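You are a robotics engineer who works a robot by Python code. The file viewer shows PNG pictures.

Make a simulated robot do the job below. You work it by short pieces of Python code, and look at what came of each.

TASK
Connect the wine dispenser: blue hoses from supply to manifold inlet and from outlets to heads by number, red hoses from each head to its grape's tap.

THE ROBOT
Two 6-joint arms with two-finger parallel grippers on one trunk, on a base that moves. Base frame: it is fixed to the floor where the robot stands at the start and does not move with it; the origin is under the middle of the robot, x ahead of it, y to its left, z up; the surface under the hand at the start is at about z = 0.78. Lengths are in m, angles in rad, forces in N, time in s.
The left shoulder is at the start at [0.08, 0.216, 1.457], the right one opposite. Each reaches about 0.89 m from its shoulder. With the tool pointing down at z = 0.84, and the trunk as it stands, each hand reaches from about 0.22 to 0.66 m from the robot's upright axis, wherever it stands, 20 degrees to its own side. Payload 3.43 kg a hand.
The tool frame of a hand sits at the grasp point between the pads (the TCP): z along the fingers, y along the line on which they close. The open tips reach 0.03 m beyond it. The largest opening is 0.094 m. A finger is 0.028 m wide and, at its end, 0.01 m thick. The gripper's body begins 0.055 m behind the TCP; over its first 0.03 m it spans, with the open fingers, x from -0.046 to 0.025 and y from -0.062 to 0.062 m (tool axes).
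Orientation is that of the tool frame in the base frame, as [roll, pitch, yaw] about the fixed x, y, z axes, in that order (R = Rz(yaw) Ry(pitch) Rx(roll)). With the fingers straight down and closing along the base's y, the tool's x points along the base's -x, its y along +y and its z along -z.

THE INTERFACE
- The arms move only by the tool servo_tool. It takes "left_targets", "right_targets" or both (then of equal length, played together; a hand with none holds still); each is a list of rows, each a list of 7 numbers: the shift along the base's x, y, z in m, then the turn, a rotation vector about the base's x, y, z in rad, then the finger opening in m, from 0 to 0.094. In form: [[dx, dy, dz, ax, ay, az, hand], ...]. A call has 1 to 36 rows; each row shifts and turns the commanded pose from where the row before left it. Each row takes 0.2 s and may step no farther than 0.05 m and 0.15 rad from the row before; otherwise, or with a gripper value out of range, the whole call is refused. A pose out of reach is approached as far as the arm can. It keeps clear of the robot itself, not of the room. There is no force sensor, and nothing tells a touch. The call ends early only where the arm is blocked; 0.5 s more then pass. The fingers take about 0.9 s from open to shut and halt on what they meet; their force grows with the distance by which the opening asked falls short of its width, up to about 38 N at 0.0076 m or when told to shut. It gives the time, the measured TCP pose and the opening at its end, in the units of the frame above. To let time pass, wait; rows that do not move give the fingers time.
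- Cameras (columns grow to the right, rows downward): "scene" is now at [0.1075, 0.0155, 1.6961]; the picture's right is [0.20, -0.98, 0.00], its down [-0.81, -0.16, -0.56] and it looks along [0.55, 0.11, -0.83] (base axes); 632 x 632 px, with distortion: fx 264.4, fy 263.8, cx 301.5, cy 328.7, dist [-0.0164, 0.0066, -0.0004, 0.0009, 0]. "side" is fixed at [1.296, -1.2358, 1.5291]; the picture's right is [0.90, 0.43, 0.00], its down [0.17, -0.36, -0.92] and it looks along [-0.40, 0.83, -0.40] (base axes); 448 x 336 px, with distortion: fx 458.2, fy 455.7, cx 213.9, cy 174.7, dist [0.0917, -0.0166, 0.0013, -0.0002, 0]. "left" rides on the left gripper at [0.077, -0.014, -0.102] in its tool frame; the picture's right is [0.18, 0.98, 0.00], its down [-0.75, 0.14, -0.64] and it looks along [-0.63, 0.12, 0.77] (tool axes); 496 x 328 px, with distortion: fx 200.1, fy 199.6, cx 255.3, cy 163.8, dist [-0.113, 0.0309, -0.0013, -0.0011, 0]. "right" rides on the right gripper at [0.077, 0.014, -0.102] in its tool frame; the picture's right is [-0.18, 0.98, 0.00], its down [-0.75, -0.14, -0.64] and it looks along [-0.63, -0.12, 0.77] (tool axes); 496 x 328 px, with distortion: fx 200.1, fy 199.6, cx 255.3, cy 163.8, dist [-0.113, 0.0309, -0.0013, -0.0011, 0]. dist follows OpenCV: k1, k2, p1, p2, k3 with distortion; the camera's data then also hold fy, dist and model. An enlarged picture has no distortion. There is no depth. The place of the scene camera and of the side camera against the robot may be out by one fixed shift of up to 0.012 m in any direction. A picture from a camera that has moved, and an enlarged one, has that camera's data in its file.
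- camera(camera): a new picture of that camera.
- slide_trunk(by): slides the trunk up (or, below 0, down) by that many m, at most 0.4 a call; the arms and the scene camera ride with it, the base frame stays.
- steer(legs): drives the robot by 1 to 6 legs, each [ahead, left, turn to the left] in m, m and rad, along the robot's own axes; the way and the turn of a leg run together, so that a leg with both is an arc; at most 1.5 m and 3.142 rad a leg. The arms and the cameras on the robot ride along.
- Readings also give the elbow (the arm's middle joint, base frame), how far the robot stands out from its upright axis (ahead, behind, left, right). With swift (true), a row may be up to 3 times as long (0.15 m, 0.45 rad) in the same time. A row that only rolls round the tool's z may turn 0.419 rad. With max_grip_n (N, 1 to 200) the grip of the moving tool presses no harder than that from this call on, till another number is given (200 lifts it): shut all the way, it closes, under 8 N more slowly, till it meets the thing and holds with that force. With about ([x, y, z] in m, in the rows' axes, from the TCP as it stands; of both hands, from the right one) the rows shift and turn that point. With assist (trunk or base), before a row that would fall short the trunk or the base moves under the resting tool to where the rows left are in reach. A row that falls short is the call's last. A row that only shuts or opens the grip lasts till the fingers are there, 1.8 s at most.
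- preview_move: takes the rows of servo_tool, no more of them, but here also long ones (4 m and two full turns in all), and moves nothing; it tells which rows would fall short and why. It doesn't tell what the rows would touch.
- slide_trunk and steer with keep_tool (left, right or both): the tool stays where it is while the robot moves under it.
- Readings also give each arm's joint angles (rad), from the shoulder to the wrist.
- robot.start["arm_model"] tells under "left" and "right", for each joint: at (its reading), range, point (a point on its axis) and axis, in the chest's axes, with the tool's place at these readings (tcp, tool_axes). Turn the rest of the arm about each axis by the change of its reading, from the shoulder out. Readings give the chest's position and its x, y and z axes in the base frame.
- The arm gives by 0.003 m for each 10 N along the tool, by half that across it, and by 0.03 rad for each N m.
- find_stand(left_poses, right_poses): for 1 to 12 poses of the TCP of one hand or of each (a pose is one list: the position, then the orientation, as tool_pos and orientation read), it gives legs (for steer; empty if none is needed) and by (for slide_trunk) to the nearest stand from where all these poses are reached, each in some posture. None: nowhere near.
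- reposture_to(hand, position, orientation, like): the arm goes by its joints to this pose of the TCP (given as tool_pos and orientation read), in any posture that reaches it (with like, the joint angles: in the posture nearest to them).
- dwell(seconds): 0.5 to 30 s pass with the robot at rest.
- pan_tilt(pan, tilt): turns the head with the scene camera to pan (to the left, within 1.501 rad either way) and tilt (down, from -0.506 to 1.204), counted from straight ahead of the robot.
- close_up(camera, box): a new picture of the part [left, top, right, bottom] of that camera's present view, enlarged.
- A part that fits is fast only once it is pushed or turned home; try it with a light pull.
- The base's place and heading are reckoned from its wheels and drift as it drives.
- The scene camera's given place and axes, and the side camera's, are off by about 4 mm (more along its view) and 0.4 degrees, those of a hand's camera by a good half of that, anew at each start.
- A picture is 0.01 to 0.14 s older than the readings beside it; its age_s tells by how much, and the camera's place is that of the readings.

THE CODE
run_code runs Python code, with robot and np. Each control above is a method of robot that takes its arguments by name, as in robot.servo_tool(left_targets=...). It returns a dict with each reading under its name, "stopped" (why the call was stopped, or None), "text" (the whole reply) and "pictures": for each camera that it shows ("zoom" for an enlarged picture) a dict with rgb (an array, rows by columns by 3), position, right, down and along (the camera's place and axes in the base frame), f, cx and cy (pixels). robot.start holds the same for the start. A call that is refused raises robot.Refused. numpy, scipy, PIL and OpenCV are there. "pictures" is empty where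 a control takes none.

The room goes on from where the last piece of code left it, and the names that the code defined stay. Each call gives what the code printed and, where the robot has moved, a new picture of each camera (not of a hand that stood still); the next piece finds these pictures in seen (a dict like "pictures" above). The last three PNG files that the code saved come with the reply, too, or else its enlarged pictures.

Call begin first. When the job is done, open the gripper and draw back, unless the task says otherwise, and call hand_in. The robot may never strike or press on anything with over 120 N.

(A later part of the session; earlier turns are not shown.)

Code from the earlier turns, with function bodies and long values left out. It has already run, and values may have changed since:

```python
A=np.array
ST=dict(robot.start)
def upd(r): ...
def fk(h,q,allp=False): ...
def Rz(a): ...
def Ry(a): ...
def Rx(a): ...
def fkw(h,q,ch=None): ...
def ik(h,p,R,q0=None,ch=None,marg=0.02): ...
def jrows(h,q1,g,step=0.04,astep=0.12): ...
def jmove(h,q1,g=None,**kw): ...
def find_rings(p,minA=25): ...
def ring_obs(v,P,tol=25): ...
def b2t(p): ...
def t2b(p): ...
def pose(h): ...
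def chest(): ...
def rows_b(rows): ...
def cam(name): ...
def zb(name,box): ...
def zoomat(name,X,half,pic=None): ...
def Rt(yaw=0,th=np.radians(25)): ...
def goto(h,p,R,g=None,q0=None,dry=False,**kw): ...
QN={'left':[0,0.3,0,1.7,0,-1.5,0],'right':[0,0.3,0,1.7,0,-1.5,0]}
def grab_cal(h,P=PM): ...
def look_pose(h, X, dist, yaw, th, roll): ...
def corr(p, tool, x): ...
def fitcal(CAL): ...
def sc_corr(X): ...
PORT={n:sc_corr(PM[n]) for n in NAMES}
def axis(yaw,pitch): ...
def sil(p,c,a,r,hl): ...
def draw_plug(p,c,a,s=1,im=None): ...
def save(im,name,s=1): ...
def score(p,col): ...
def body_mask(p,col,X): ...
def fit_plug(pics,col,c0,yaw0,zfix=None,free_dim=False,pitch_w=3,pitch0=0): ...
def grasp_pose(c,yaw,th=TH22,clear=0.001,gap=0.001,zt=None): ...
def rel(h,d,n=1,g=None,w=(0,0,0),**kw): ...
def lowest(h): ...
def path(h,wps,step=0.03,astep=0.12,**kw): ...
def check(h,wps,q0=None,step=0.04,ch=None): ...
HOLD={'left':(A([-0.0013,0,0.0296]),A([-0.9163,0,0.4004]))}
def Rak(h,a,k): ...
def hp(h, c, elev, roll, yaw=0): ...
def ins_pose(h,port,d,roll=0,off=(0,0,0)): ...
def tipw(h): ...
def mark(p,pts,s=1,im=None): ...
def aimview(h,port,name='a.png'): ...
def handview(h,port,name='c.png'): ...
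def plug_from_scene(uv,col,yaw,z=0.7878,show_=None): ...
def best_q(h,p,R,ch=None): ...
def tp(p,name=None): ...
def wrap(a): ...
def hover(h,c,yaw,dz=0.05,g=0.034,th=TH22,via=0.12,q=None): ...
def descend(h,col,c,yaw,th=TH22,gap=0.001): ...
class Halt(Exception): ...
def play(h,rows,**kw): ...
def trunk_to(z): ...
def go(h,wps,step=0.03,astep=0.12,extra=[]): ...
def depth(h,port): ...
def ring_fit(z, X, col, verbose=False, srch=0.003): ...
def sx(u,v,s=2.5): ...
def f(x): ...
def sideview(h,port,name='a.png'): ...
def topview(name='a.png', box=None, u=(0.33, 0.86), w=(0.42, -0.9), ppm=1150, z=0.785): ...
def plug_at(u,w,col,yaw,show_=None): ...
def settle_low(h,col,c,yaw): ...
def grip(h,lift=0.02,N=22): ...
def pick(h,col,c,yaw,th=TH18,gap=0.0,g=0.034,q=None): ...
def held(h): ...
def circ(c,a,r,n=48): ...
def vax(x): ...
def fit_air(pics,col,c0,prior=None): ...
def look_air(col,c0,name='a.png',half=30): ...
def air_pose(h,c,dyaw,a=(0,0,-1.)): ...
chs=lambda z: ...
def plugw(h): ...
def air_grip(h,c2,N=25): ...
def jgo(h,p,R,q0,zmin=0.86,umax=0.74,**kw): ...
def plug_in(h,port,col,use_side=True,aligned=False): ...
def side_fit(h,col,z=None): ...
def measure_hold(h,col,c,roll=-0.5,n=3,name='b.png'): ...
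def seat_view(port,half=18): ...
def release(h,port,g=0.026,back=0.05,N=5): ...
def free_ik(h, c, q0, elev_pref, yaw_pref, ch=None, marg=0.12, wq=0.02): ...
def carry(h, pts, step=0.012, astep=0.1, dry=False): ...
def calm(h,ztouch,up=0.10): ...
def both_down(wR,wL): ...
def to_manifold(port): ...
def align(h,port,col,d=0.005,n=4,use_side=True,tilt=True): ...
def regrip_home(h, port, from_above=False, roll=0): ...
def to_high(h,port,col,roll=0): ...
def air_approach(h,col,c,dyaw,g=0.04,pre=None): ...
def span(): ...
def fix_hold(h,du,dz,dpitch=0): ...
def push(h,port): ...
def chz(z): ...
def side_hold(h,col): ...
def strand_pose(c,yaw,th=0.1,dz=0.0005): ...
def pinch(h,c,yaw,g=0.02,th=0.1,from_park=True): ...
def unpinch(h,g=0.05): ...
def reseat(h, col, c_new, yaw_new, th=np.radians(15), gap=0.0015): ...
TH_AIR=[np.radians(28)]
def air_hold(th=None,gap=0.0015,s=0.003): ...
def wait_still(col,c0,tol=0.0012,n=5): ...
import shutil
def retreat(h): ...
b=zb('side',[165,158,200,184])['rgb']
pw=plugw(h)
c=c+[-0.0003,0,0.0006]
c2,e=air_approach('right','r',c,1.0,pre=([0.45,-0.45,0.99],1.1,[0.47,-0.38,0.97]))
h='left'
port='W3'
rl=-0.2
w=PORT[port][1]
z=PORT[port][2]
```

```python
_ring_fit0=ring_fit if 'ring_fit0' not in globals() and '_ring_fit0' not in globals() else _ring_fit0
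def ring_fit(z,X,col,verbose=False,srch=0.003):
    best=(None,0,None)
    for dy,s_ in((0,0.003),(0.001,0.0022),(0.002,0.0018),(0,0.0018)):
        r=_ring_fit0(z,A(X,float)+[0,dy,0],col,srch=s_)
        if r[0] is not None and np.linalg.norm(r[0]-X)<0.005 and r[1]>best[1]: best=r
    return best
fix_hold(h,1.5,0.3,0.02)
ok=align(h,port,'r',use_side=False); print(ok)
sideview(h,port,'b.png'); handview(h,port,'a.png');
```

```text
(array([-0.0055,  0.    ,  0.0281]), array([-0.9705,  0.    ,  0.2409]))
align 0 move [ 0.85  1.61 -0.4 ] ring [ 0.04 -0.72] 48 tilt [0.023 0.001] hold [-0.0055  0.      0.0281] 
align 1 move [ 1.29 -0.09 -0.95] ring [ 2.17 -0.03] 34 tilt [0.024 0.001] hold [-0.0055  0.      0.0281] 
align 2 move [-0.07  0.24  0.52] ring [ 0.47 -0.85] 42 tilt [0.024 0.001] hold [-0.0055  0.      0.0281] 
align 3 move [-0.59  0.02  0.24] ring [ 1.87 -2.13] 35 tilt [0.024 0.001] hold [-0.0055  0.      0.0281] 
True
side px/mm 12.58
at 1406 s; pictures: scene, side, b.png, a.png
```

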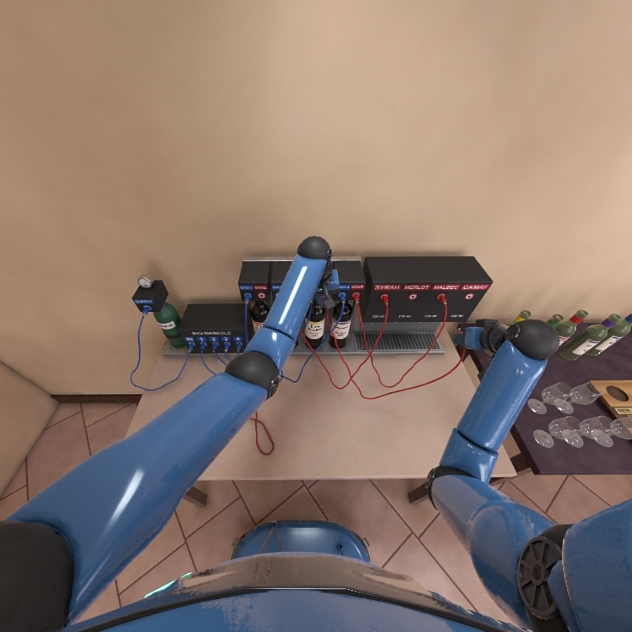

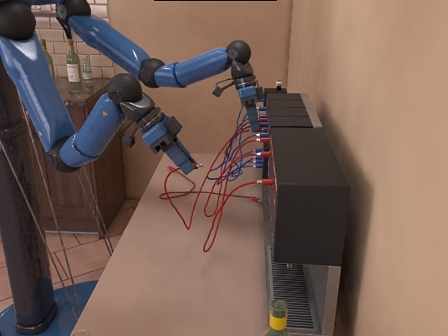

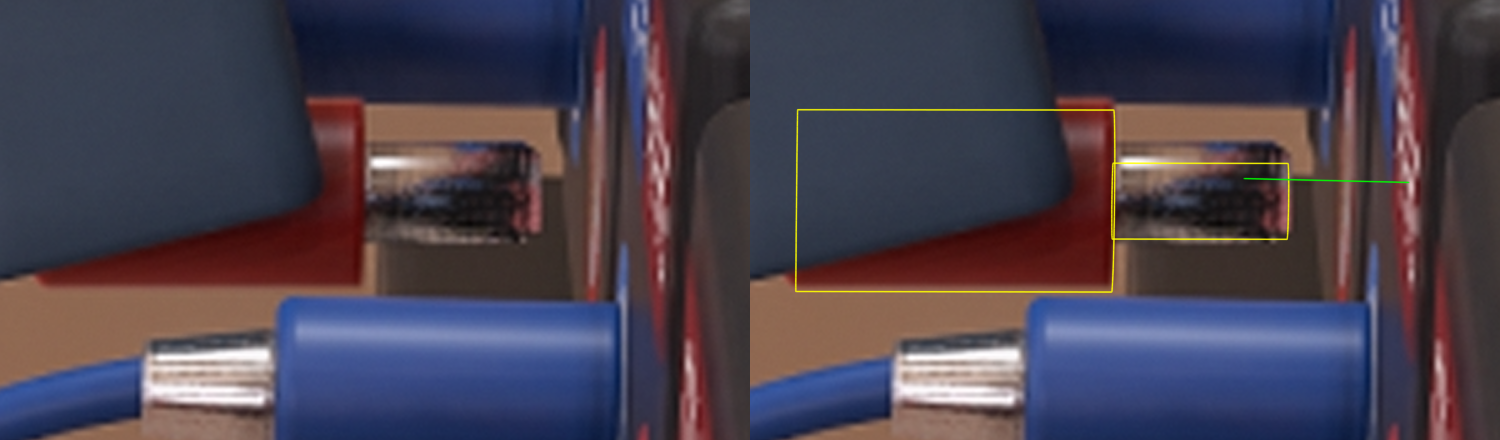

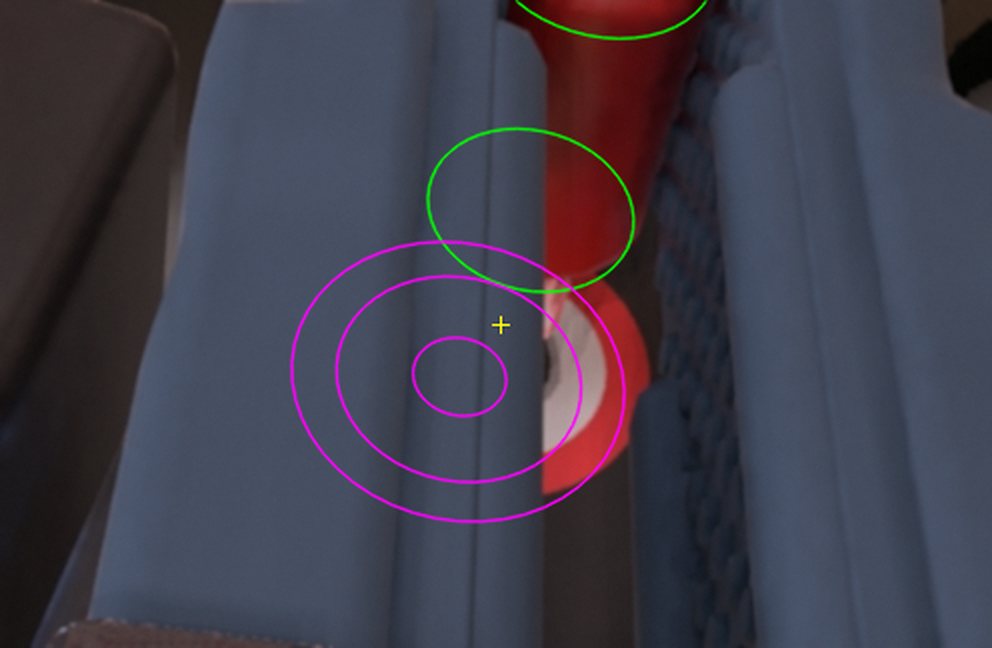

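```python
rel(h,[0,0,0.001],2)
r=push(h,port); print(r)
save(seat_view(port),'a.png',1.6)
```

```text
6.0: [ 3.9  1.1 -0.4] | 15.0: [10.6  1.5  1.4] | 18.0: [14.4  2.   0.8] | 21.5: [14.7  2.1  0.8] | rest: [14.7  2.1  1. ]
True
at 1412 s; pictures: scene, left, side, a.png
```

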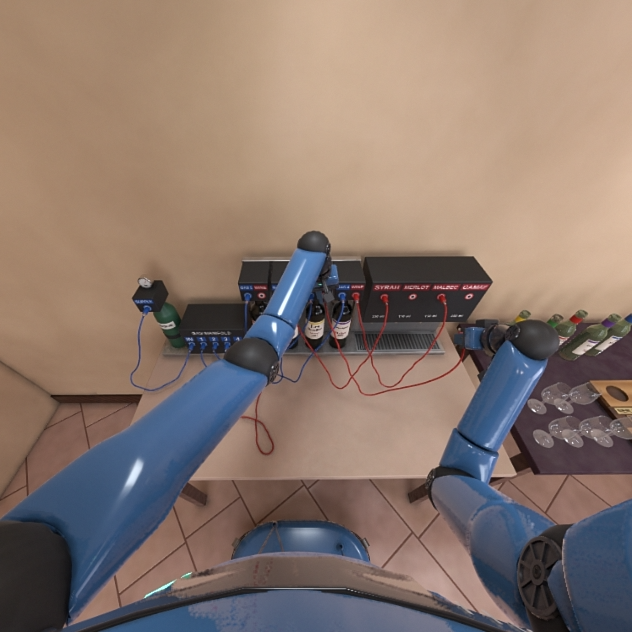

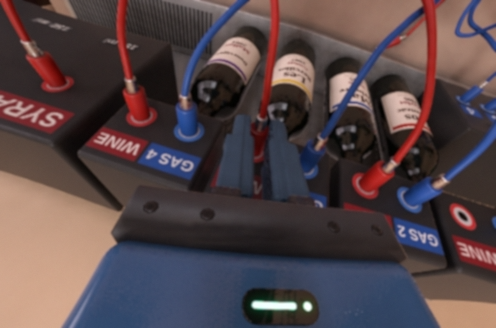

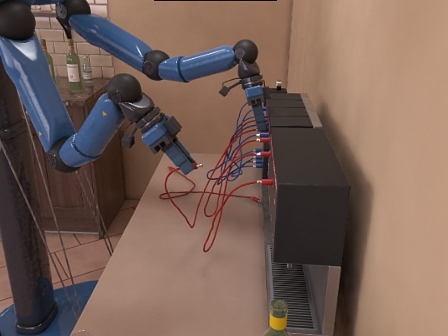

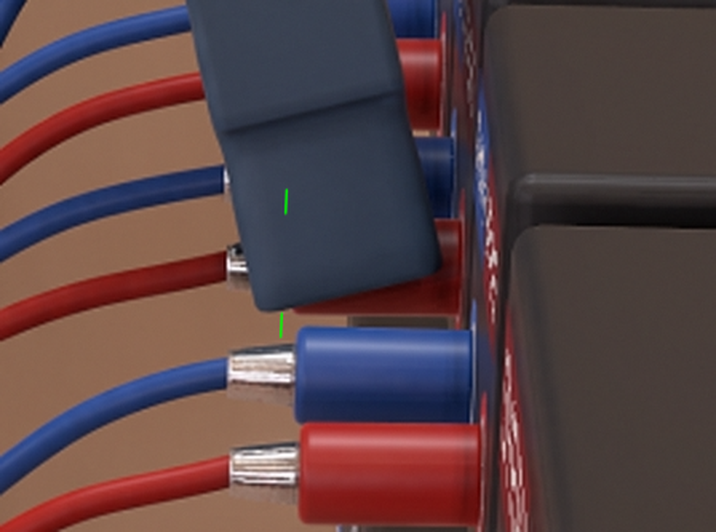

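```python
release(h,port,g=0.024); shutil.copy('a.png','c.png')
retreat('left'); held('right')
h='right'; port='T4'; rl=-0.12; w=PORT[port][1]; z=PORT[port][2]
trunk_to(1.38)
go(h,[hp(h,[0.68,w+0.01,z+0.02],0.1,rl,-0.05),ins_pose(h,port,0.03,rl),ins_pose(h,port,0.006,rl)],step=0.02,extra=[ins_pose(h,port,-0.03,rl)]); held(h)
ok=align(h,port,'r',use_side=False); print(ok)
sideview(h,port,'b.png'); handview(h,port,'a.png');
```

```text
light pull [14.6  2.3  1.2] 0.0143
[ 0.289  -0.2292  1.11  ] [0.6807 0.4451 1.2049]
align 0 move [0.32 3.36 2.81] ring [2.37 1.61] 28 tilt [-0.003  0.006] hold [-0.0049  0.      0.0235] 
align 1 move [-0.63  0.14  0.4 ] ring [1.44 1.43] 30 tilt [0.    0.007] hold [-0.0049  0.      0.0235] 
True
side px/mm 18.17
at 1428 s; pictures: scene, right, left, side, c.png, b.png, a.png
```

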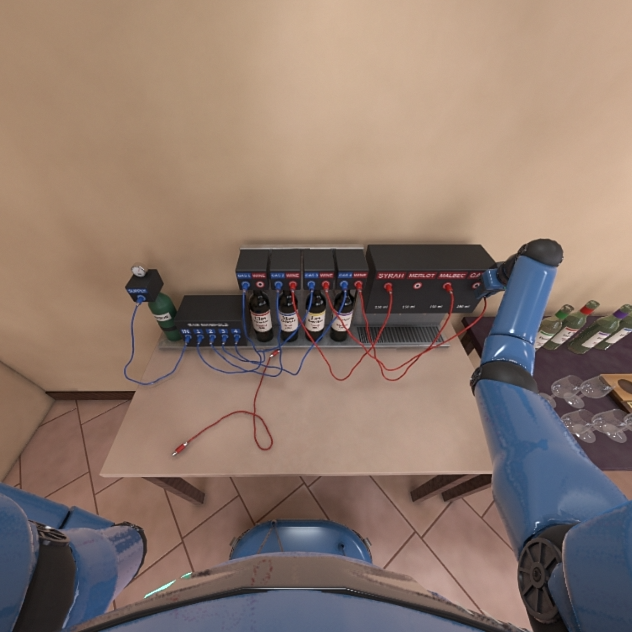

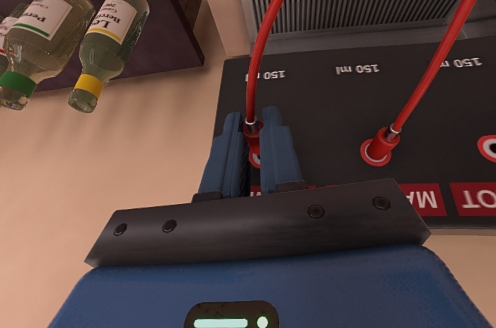

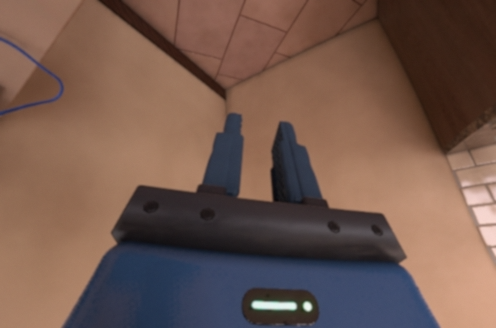

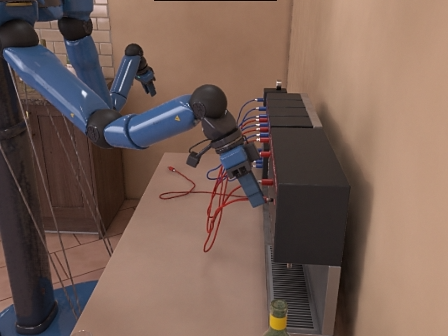

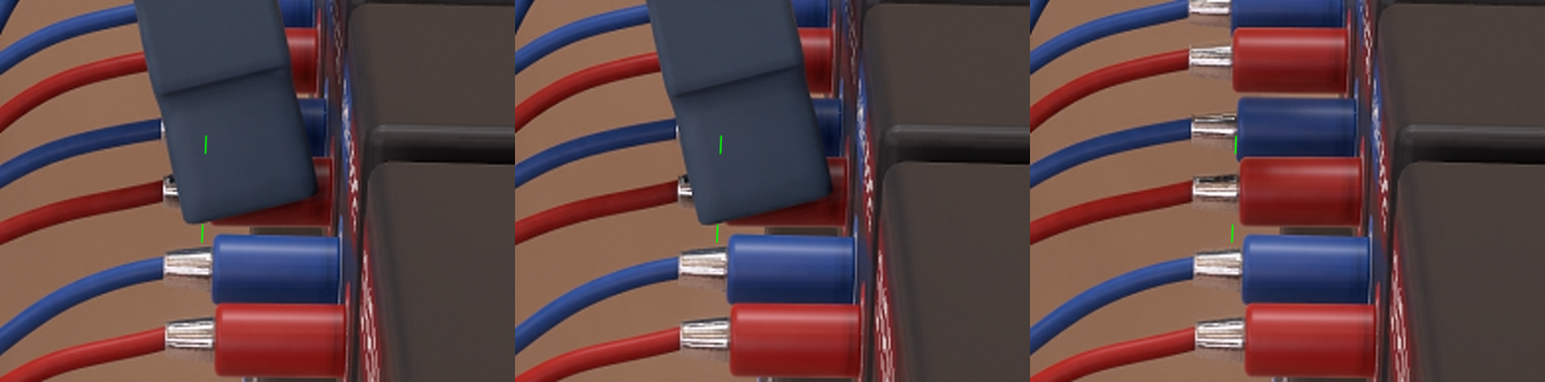

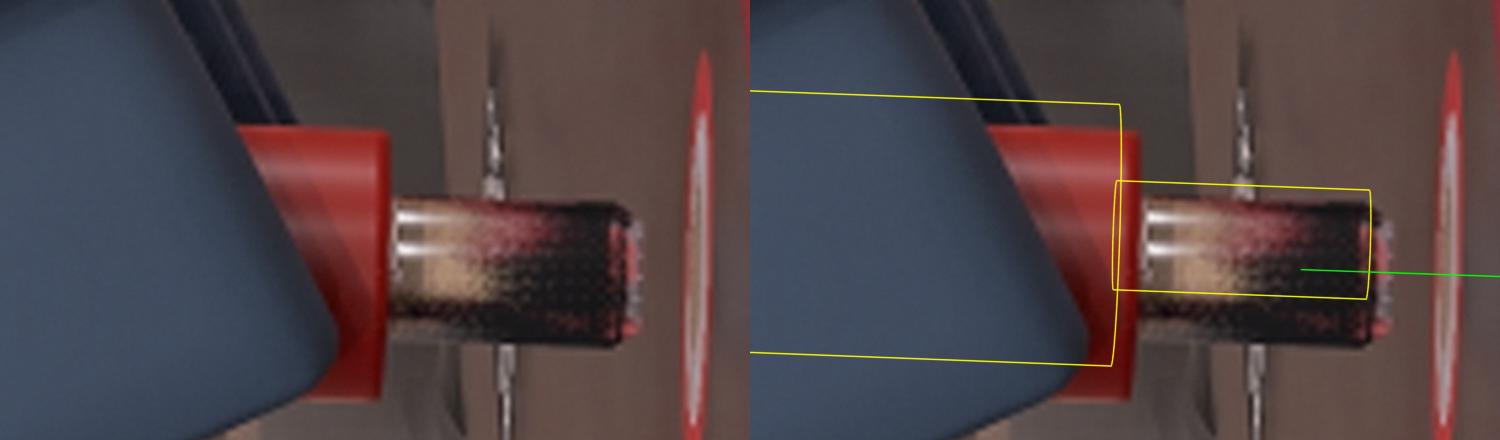

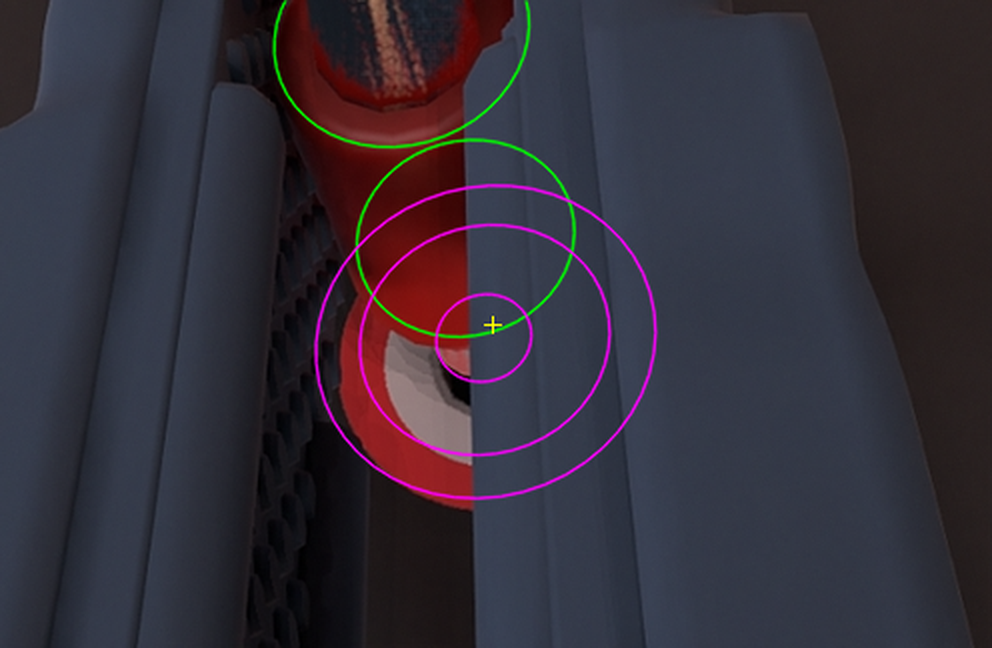

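```python
fix_hold(h,1.1,-1.6)
r=push(h,port); print(r)
save(seat_view(port),'a.png',1.6)
```

```text
(array([-0.0051,  0.    ,  0.0254]), array([-0.8838,  0.    ,  0.4678]))
6.0: [ 2.9  1.8 -1.3] | 15.0: [ 9.6  1.8 -0.2] | 18.0: [11.5  2.1  0.1] | 21.0: [12.2  1.2  0.3] | 24.5: [12.3  1.1  0.3] | rest: [13.2  2.  -1.1]
True
at 1434 s; pictures: scene, right, side, a.png
```

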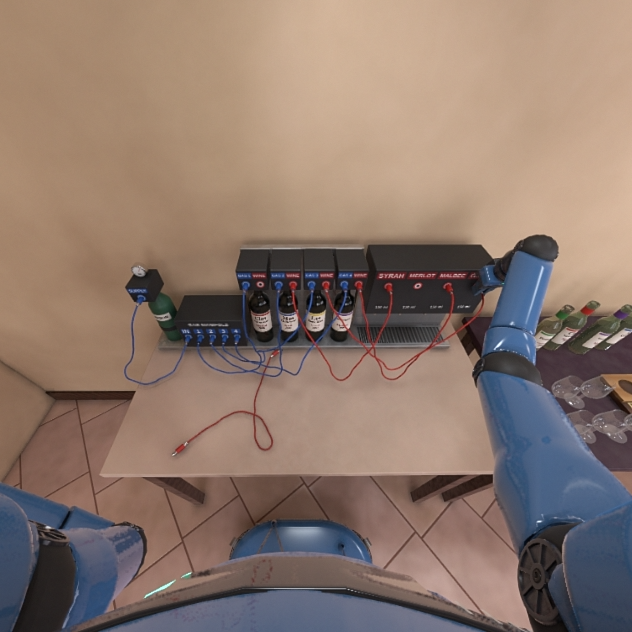

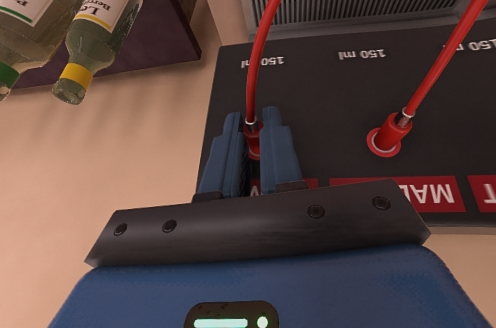

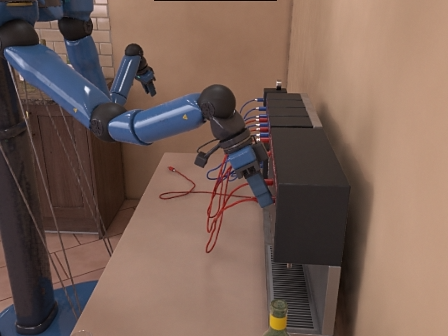

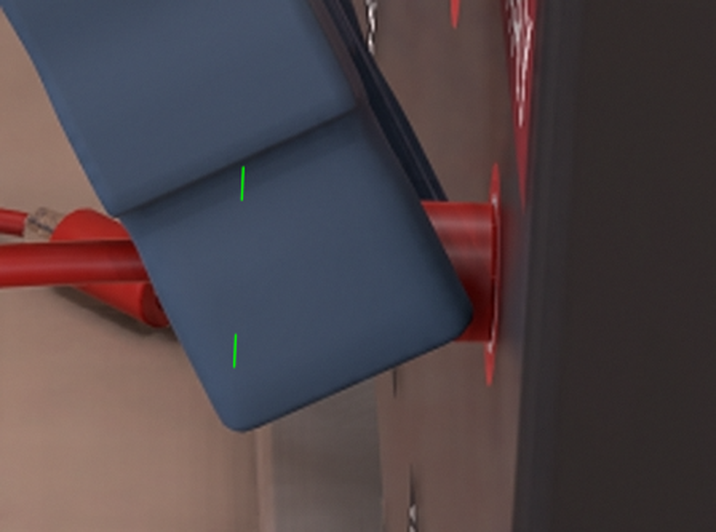

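```python
release(h,port)
retreat('right')
pl=topview('b.png',u=(0.33,0.84),w=(0.34,-0.46),ppm=1700,z=0.783)
```

```text
light pull [12.   2.6  0.2] 0.0145
[ 0.3406 -0.836   1.0653] [ 0.63  -0.784  1.189]
plan: u=0.84-y/1700, w=0.34-x/1700
at 1443 s; pictures: scene, right, side, a.png, b.png
```

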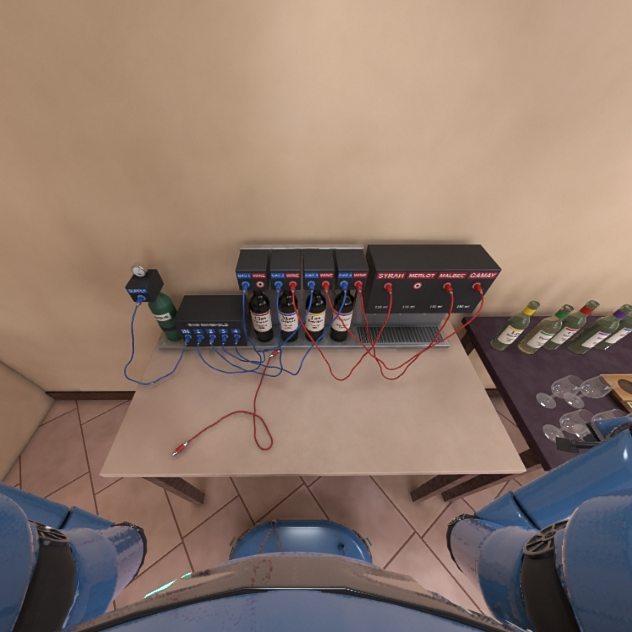

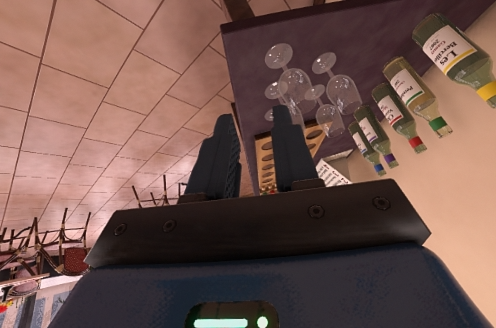

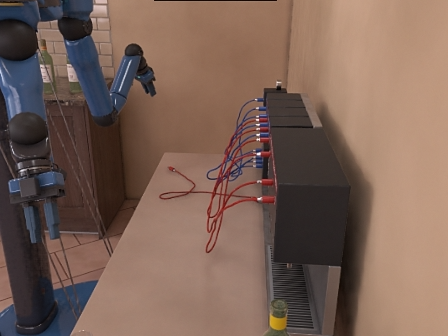

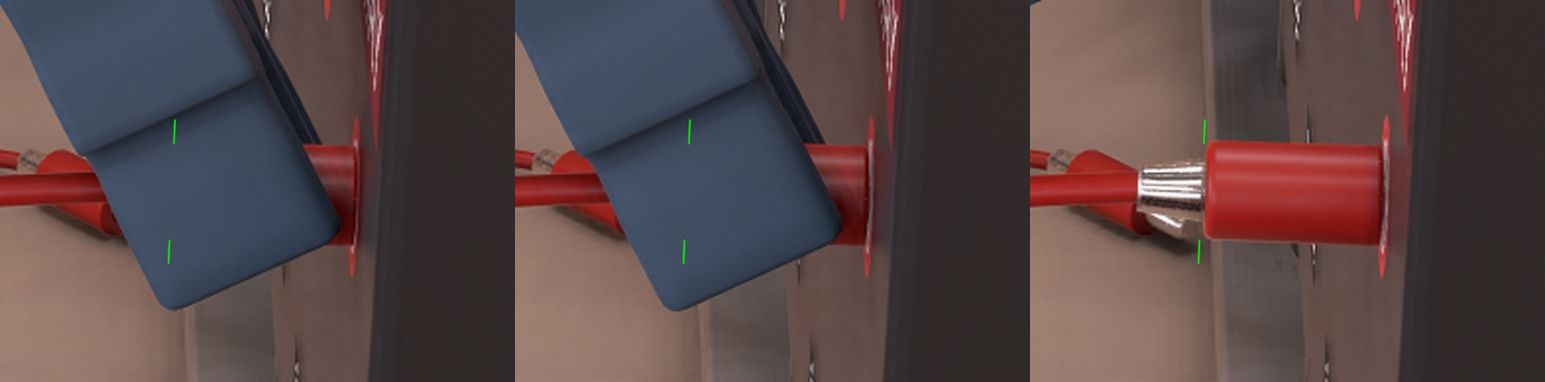

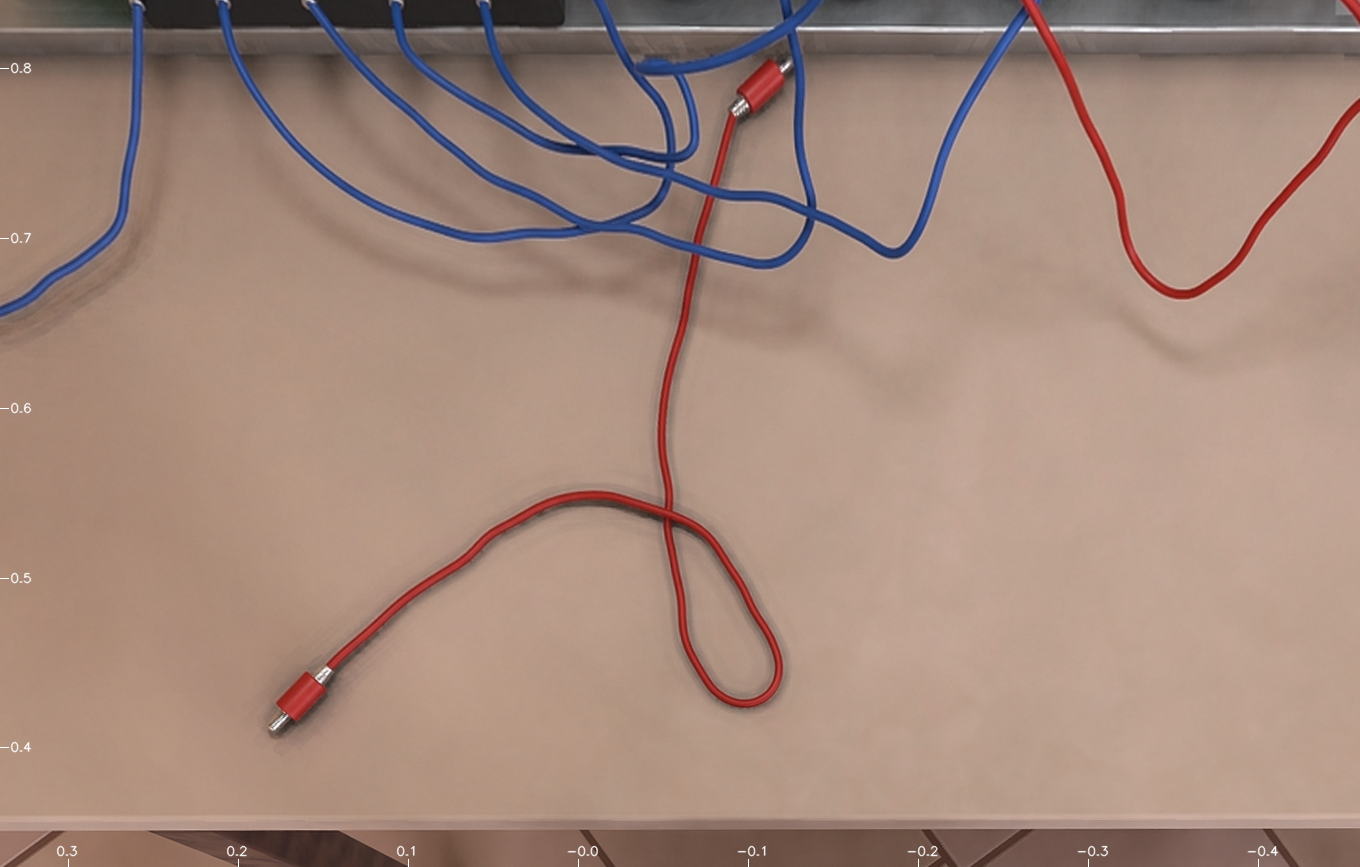

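```python
c1,y1=plug_at(*pl(301,697)[:2],'r',2.43)
h='left'; th=np.radians(15)
trunk_to(1.42)
print([q.round(2) for q in best_q(h,*grasp_pose(c1,y1,th))])
x=pick(h,'r',c1,y1,th=th,gap=0.0015,g=0.028)
p,R=pose(h); z=zoomat(h,plugw(h),55); save(draw_plug(z,plugw(h),R@HOLD[h][1]),'b.png',1.5)
```

```text
scene fit [ 0.4288  0.1607  0.7878  2.3547 -0.0121] 0.17
[array([ 0.31, -0.01,  0.  ,  1.56, -0.23, -1.67,  2.05])]
move err left [-0.0006  0.0029  0.0009] 0.003611117221640648 clock: 1448.8
left_tool_pos: [0.3541, 0.2995, 0.8396]
left_orientation: [-3.14, 0.265, -0.421]
left_gripper_width: 0.0281
left_joint angles: [0.314, -0.023, 0.0, 1.651, -0.237, -1.745, 2.023]
left_elbow: [0.1534, 0.0798, 1.0591]
right_tool_pos: [0.6208, -0.6533, 1.1045]
right_orientation: [2.905, 0.
hover fit [0.4297 0.1614 0.7872 2.3774 0.0688] 0.16
low fit [0.4302 0.1611 0.7872 2.3613 0.0553] 0.14 in tool [-0.0037 -0.0004  0.0297] [-0.9663 -0.01    0.2572] lowest 0.7823
in tool [-0.003  -0.0008  0.0271] [-0.9664 -0.0064  0.2571] lowest 0.78
at 1451 s; pictures: scene, right, left, side, a.png, b.png
```

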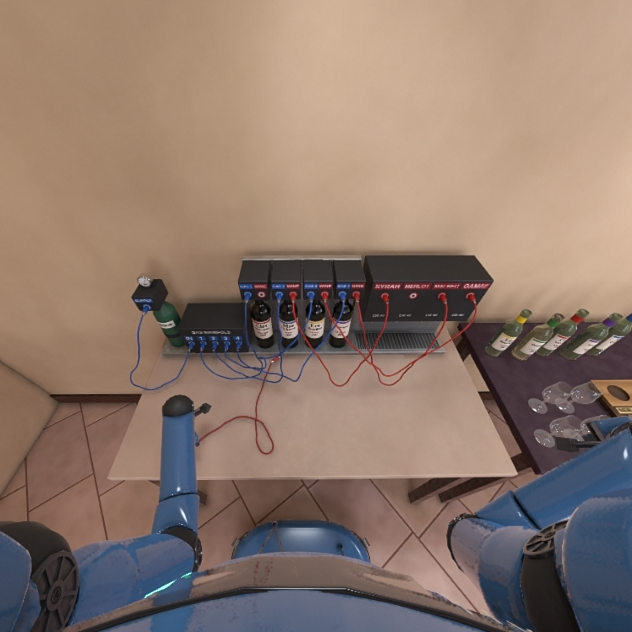

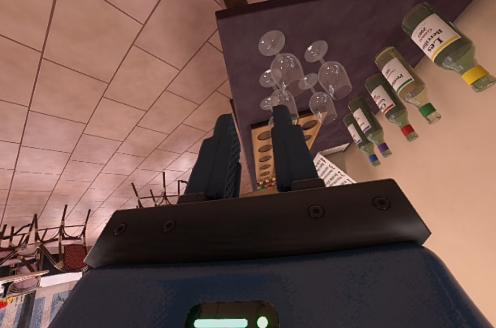

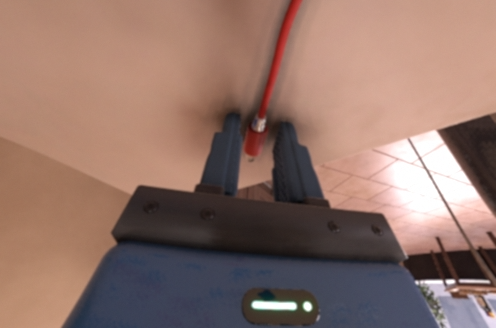

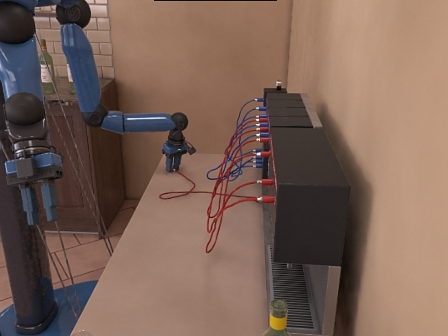

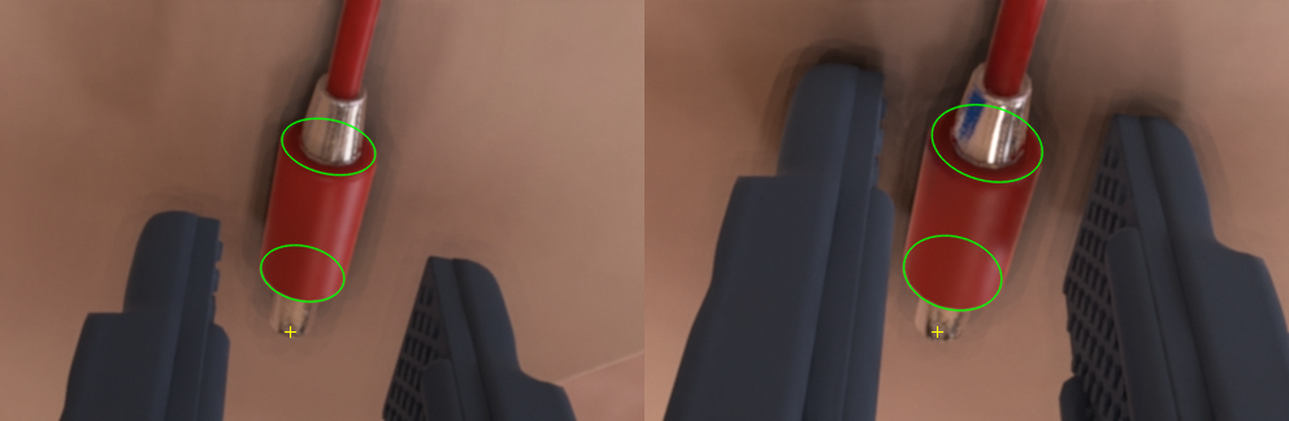

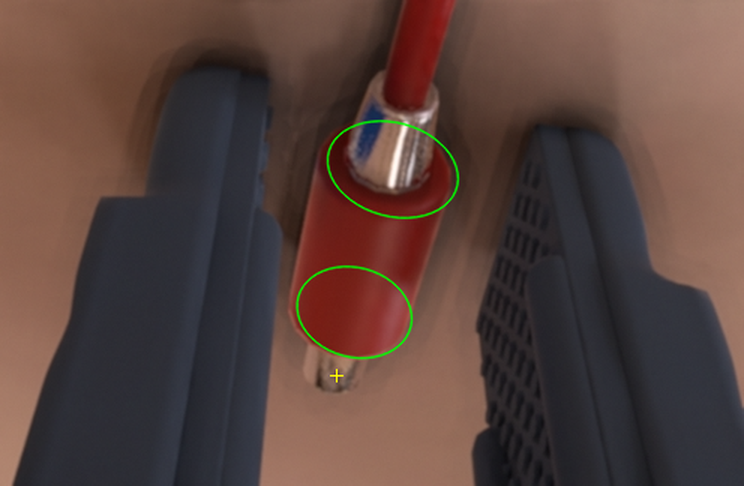

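```python
grip(h,N=25)
carry(h,[([0.47,0.11,0.86],0.05,2.2),([0.53,0.03,0.96],0.2,1.5),([0.56,-0.06,1.08],0.4,0.5),([0.57,-0.12,1.18],0.6,-0.2)],step=0.015)
save(zb('side',[130,100,270,205])['rgb'],'c.png',1.8)
```

```text
width 0.0136 0.0136
carry end q [-0.48  0.21  0.    2.45 -0.38 -1.89  0.18] elev 0.55 yaw -0.05
at 1463 s; pictures: scene, left, side, b.png, c.png
```

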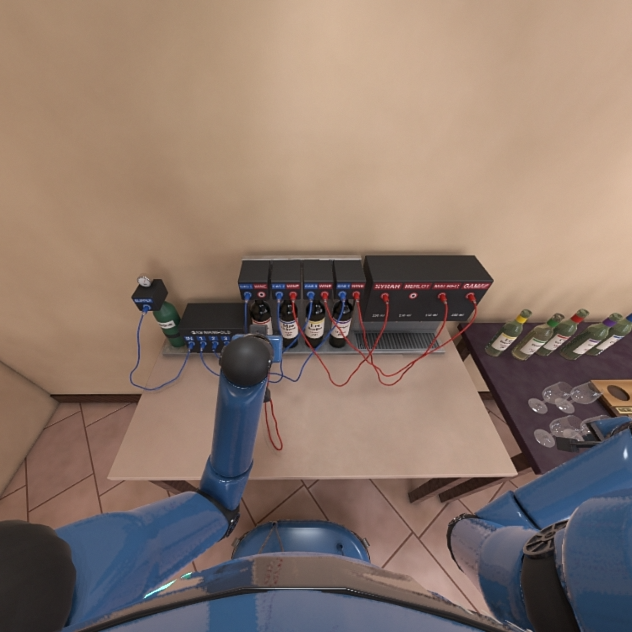

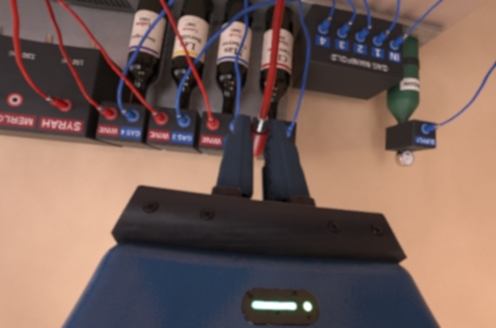

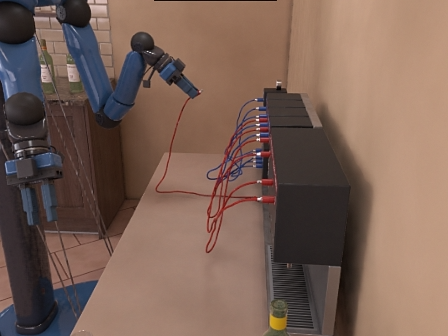

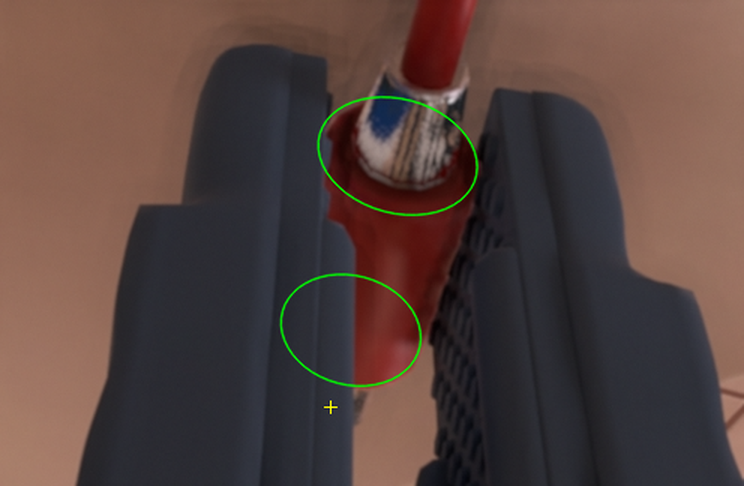

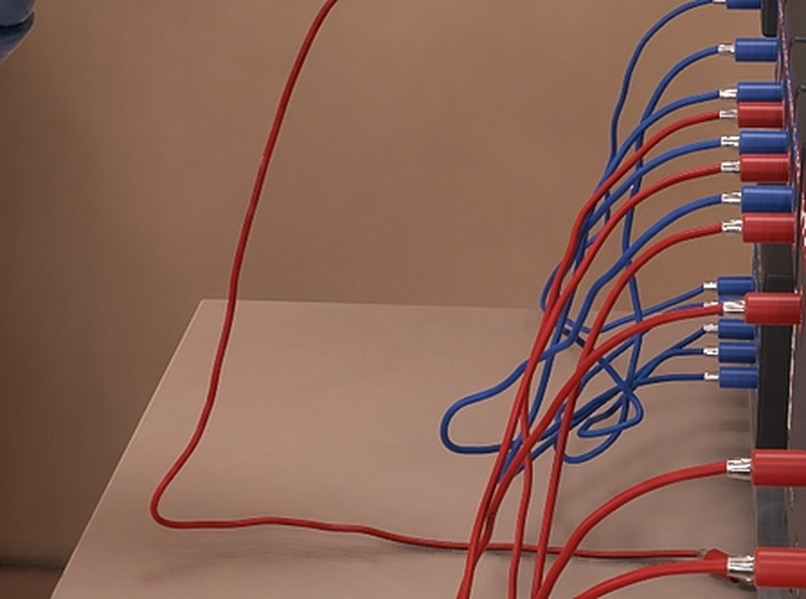

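```python
trunk_to(1.46)
carry(h,[([0.55,-0.16,1.33],0.9,-0.55),([0.535,-0.19,1.45],1.15,-0.75)],step=0.012)
a=zb('side',[130,100,270,205])['rgb']
carry(h,[([0.525,-0.20,1.53],1.25,-0.8)],step=0.007)
upd(robot.dwell(seconds=1))
b=zb('side',[130,100,270,205])['rgb']; save(np.hstack([a,b]),'c.png',1.6)
```

```text
carry end q [-0.93  0.69  0.    2.45 -1.1  -1.89 -0.06] elev 0.99 yaw 0.05
carry end q [-0.96  0.89  0.    2.45 -1.09 -1.89 -0.21] elev 1.09 yaw 0.0
Traceback (most recent call last):
  File "code159", line 4, in <module>
    carry(h,[([0.525,-0.20,1.53],1.25,-0.8)],step=0.007)
    ~~~~~^^^^^^^^^^^^^^^^^^^^^^^^^^^^^^^^^^^^^^^^^^^^^^^
  File "code66", line 22, in carry
    if not dry: path(h,wps,step=step,astep=astep); held(h)
                ~~~~^^^^^^^^^^^^^^^^^^^^^^^^^^^^^
  File "code24", line 6, in path
    return play(h,rows,**kw)
  File "code42", line 9, in play
    raise Halt(str(r.get('stopped'))+str([l for l in r['text'].split('\n') if 'reach' in l or 'block' in l or 'stop' in l]))
Halt: None["left hand out of reach, approached as far as the arm can: row 11 (row 11: the arm would meet the robot's body; short by 0.006 m and 0.017 rad)"]
at 1472 s; pictures: scene, right, left, side, 1980_zoom.png
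```

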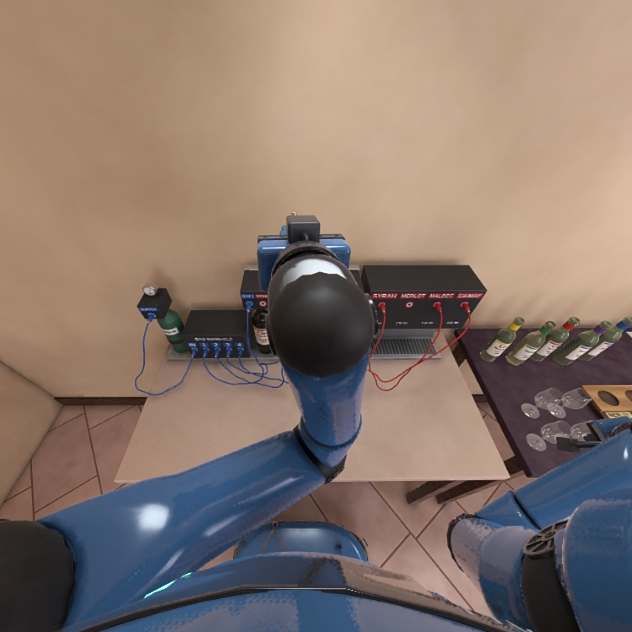

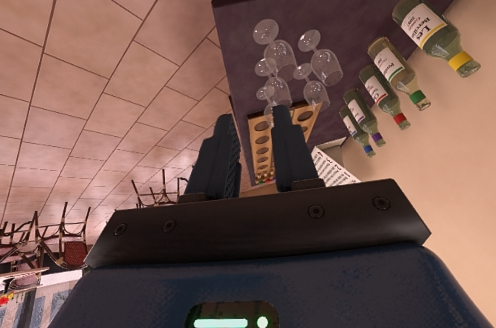

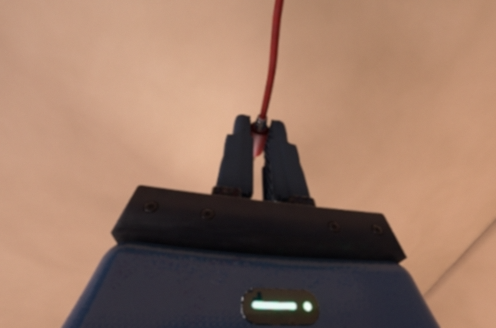

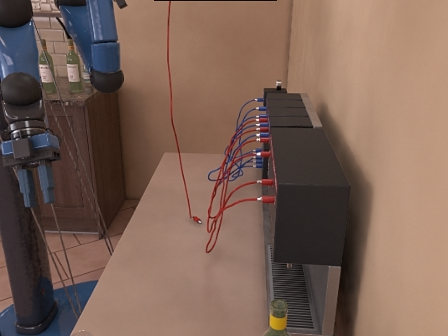

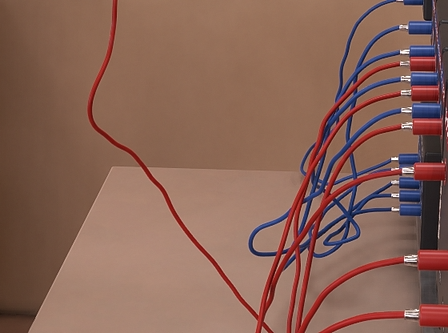

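```python
held(h); q0=A(ST['left_joint angles']); q1=A([-0.46,1.0,0,2.41,0.21,-1.89,0.07]); print(q0)
for t in np.linspace(0,1,9):
    p,R=fkw(h,q0+(q1-q0)*t); print((p+R@HOLD[h][0]).round(3),(R@HOLD[h][1]).round(2))
rows,P=jrows(h,q1,0.0,step=0.008,astep=0.04); print(len(rows))
```

```text
[-0.955  0.857  0.     2.445 -1.105 -1.887 -0.182]
[ 0.527 -0.198  1.516] [0.48 0.01 0.88]
[ 0.543 -0.209  1.528] [ 0.45 -0.01  0.89]
[ 0.556 -0.22   1.54 ] [ 0.43 -0.03  0.9 ]
[ 0.566 -0.229  1.552] [ 0.4  -0.05  0.92]
[ 0.573 -0.237  1.564] [ 0.37 -0.07  0.93]
[ 0.576 -0.244  1.574] [ 0.34 -0.1   0.94]
[ 0.577 -0.25   1.584] [ 0.31 -0.12  0.94]
[ 0.574 -0.254  1.593] [ 0.28 -0.15  0.95]
[ 0.568 -0.256  1.6  ] [ 0.25 -0.18  0.95]
23
at 1472 s; pictures: none, as the robot has not moved
```

```python
rel(h,[0.012,0,0],2)
jmove(h,q1,0.0,step=0.008,astep=0.04); held(h); print(plugw(h))
carry(h,[([0.56,-0.26,1.61],1.3,-0.65)],step=0.006)
upd(robot.dwell(seconds=1))
calm(h,0.781+0.78,0.10)
pw=plugw(h); c=wait_still('r',pw-A([0.01,-0.005,0.775]))
```

```text
[ 0.5693 -0.2554  1.6001]
carry end q [-0.5   1.    0.    2.43  0.14 -1.87  0.04] elev 1.3 yaw -0.65
hanging [ 0.5518 -0.2449  0.8842] [-0.0042 -0.0031 -1.    ] 0.18
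hanging [ 0.5518 -0.2449  0.8842] [-0.0078 -0.0038 -1.    ] 0.18
at 1496 s; pictures: scene, left, side, b.png, a.png
```

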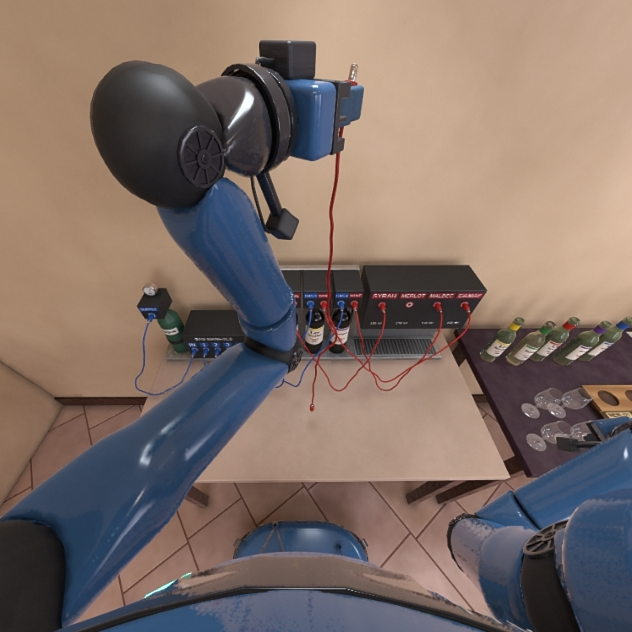

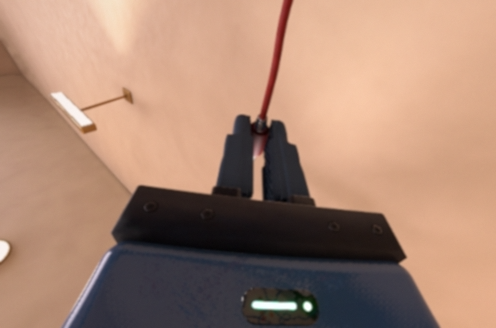

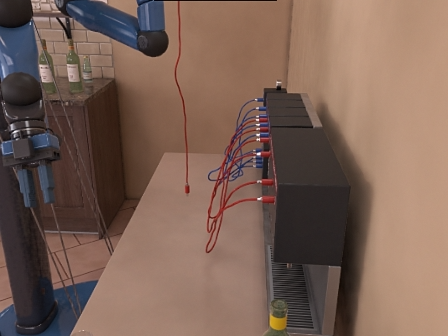

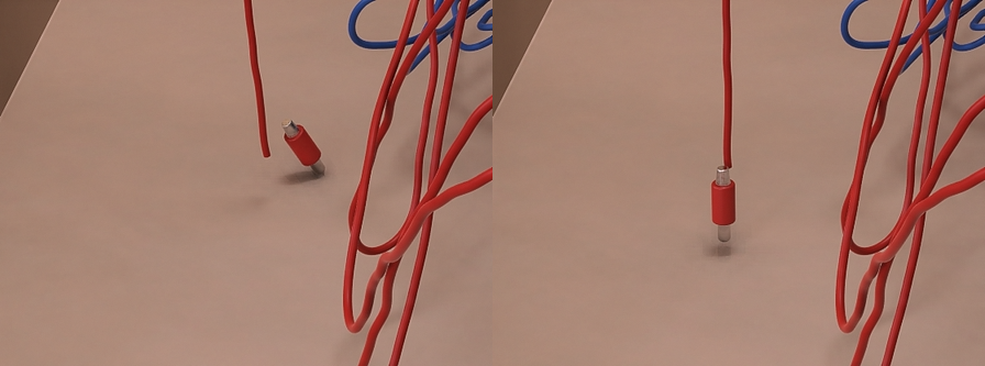

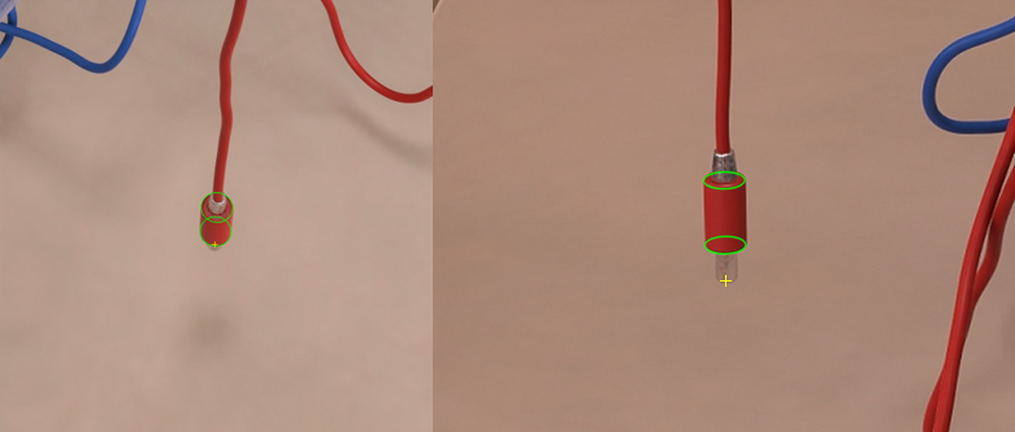

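```python
TH_AIR[0]=np.radians(25)
c2,e=air_approach('right','r',c,1.0,pre=([0.45,-0.45,0.99],1.1,[0.47,-0.38,0.97]))
```

```text
path z 0.99 u 0.462 w -0.829 -0.45 [-0.01 -0.09  0.    1.43  1.2  -0.96  1.59]
hand fit [ 0.5518 -0.2445  0.885 ] [0.0062 0.4555 0.8098] 0.11
in tool [-0.006  -0.0001  0.0239] wanted [-0.0053  0.      0.0226] 0.09
at 1509 s; pictures: scene, right, side, a.png
```

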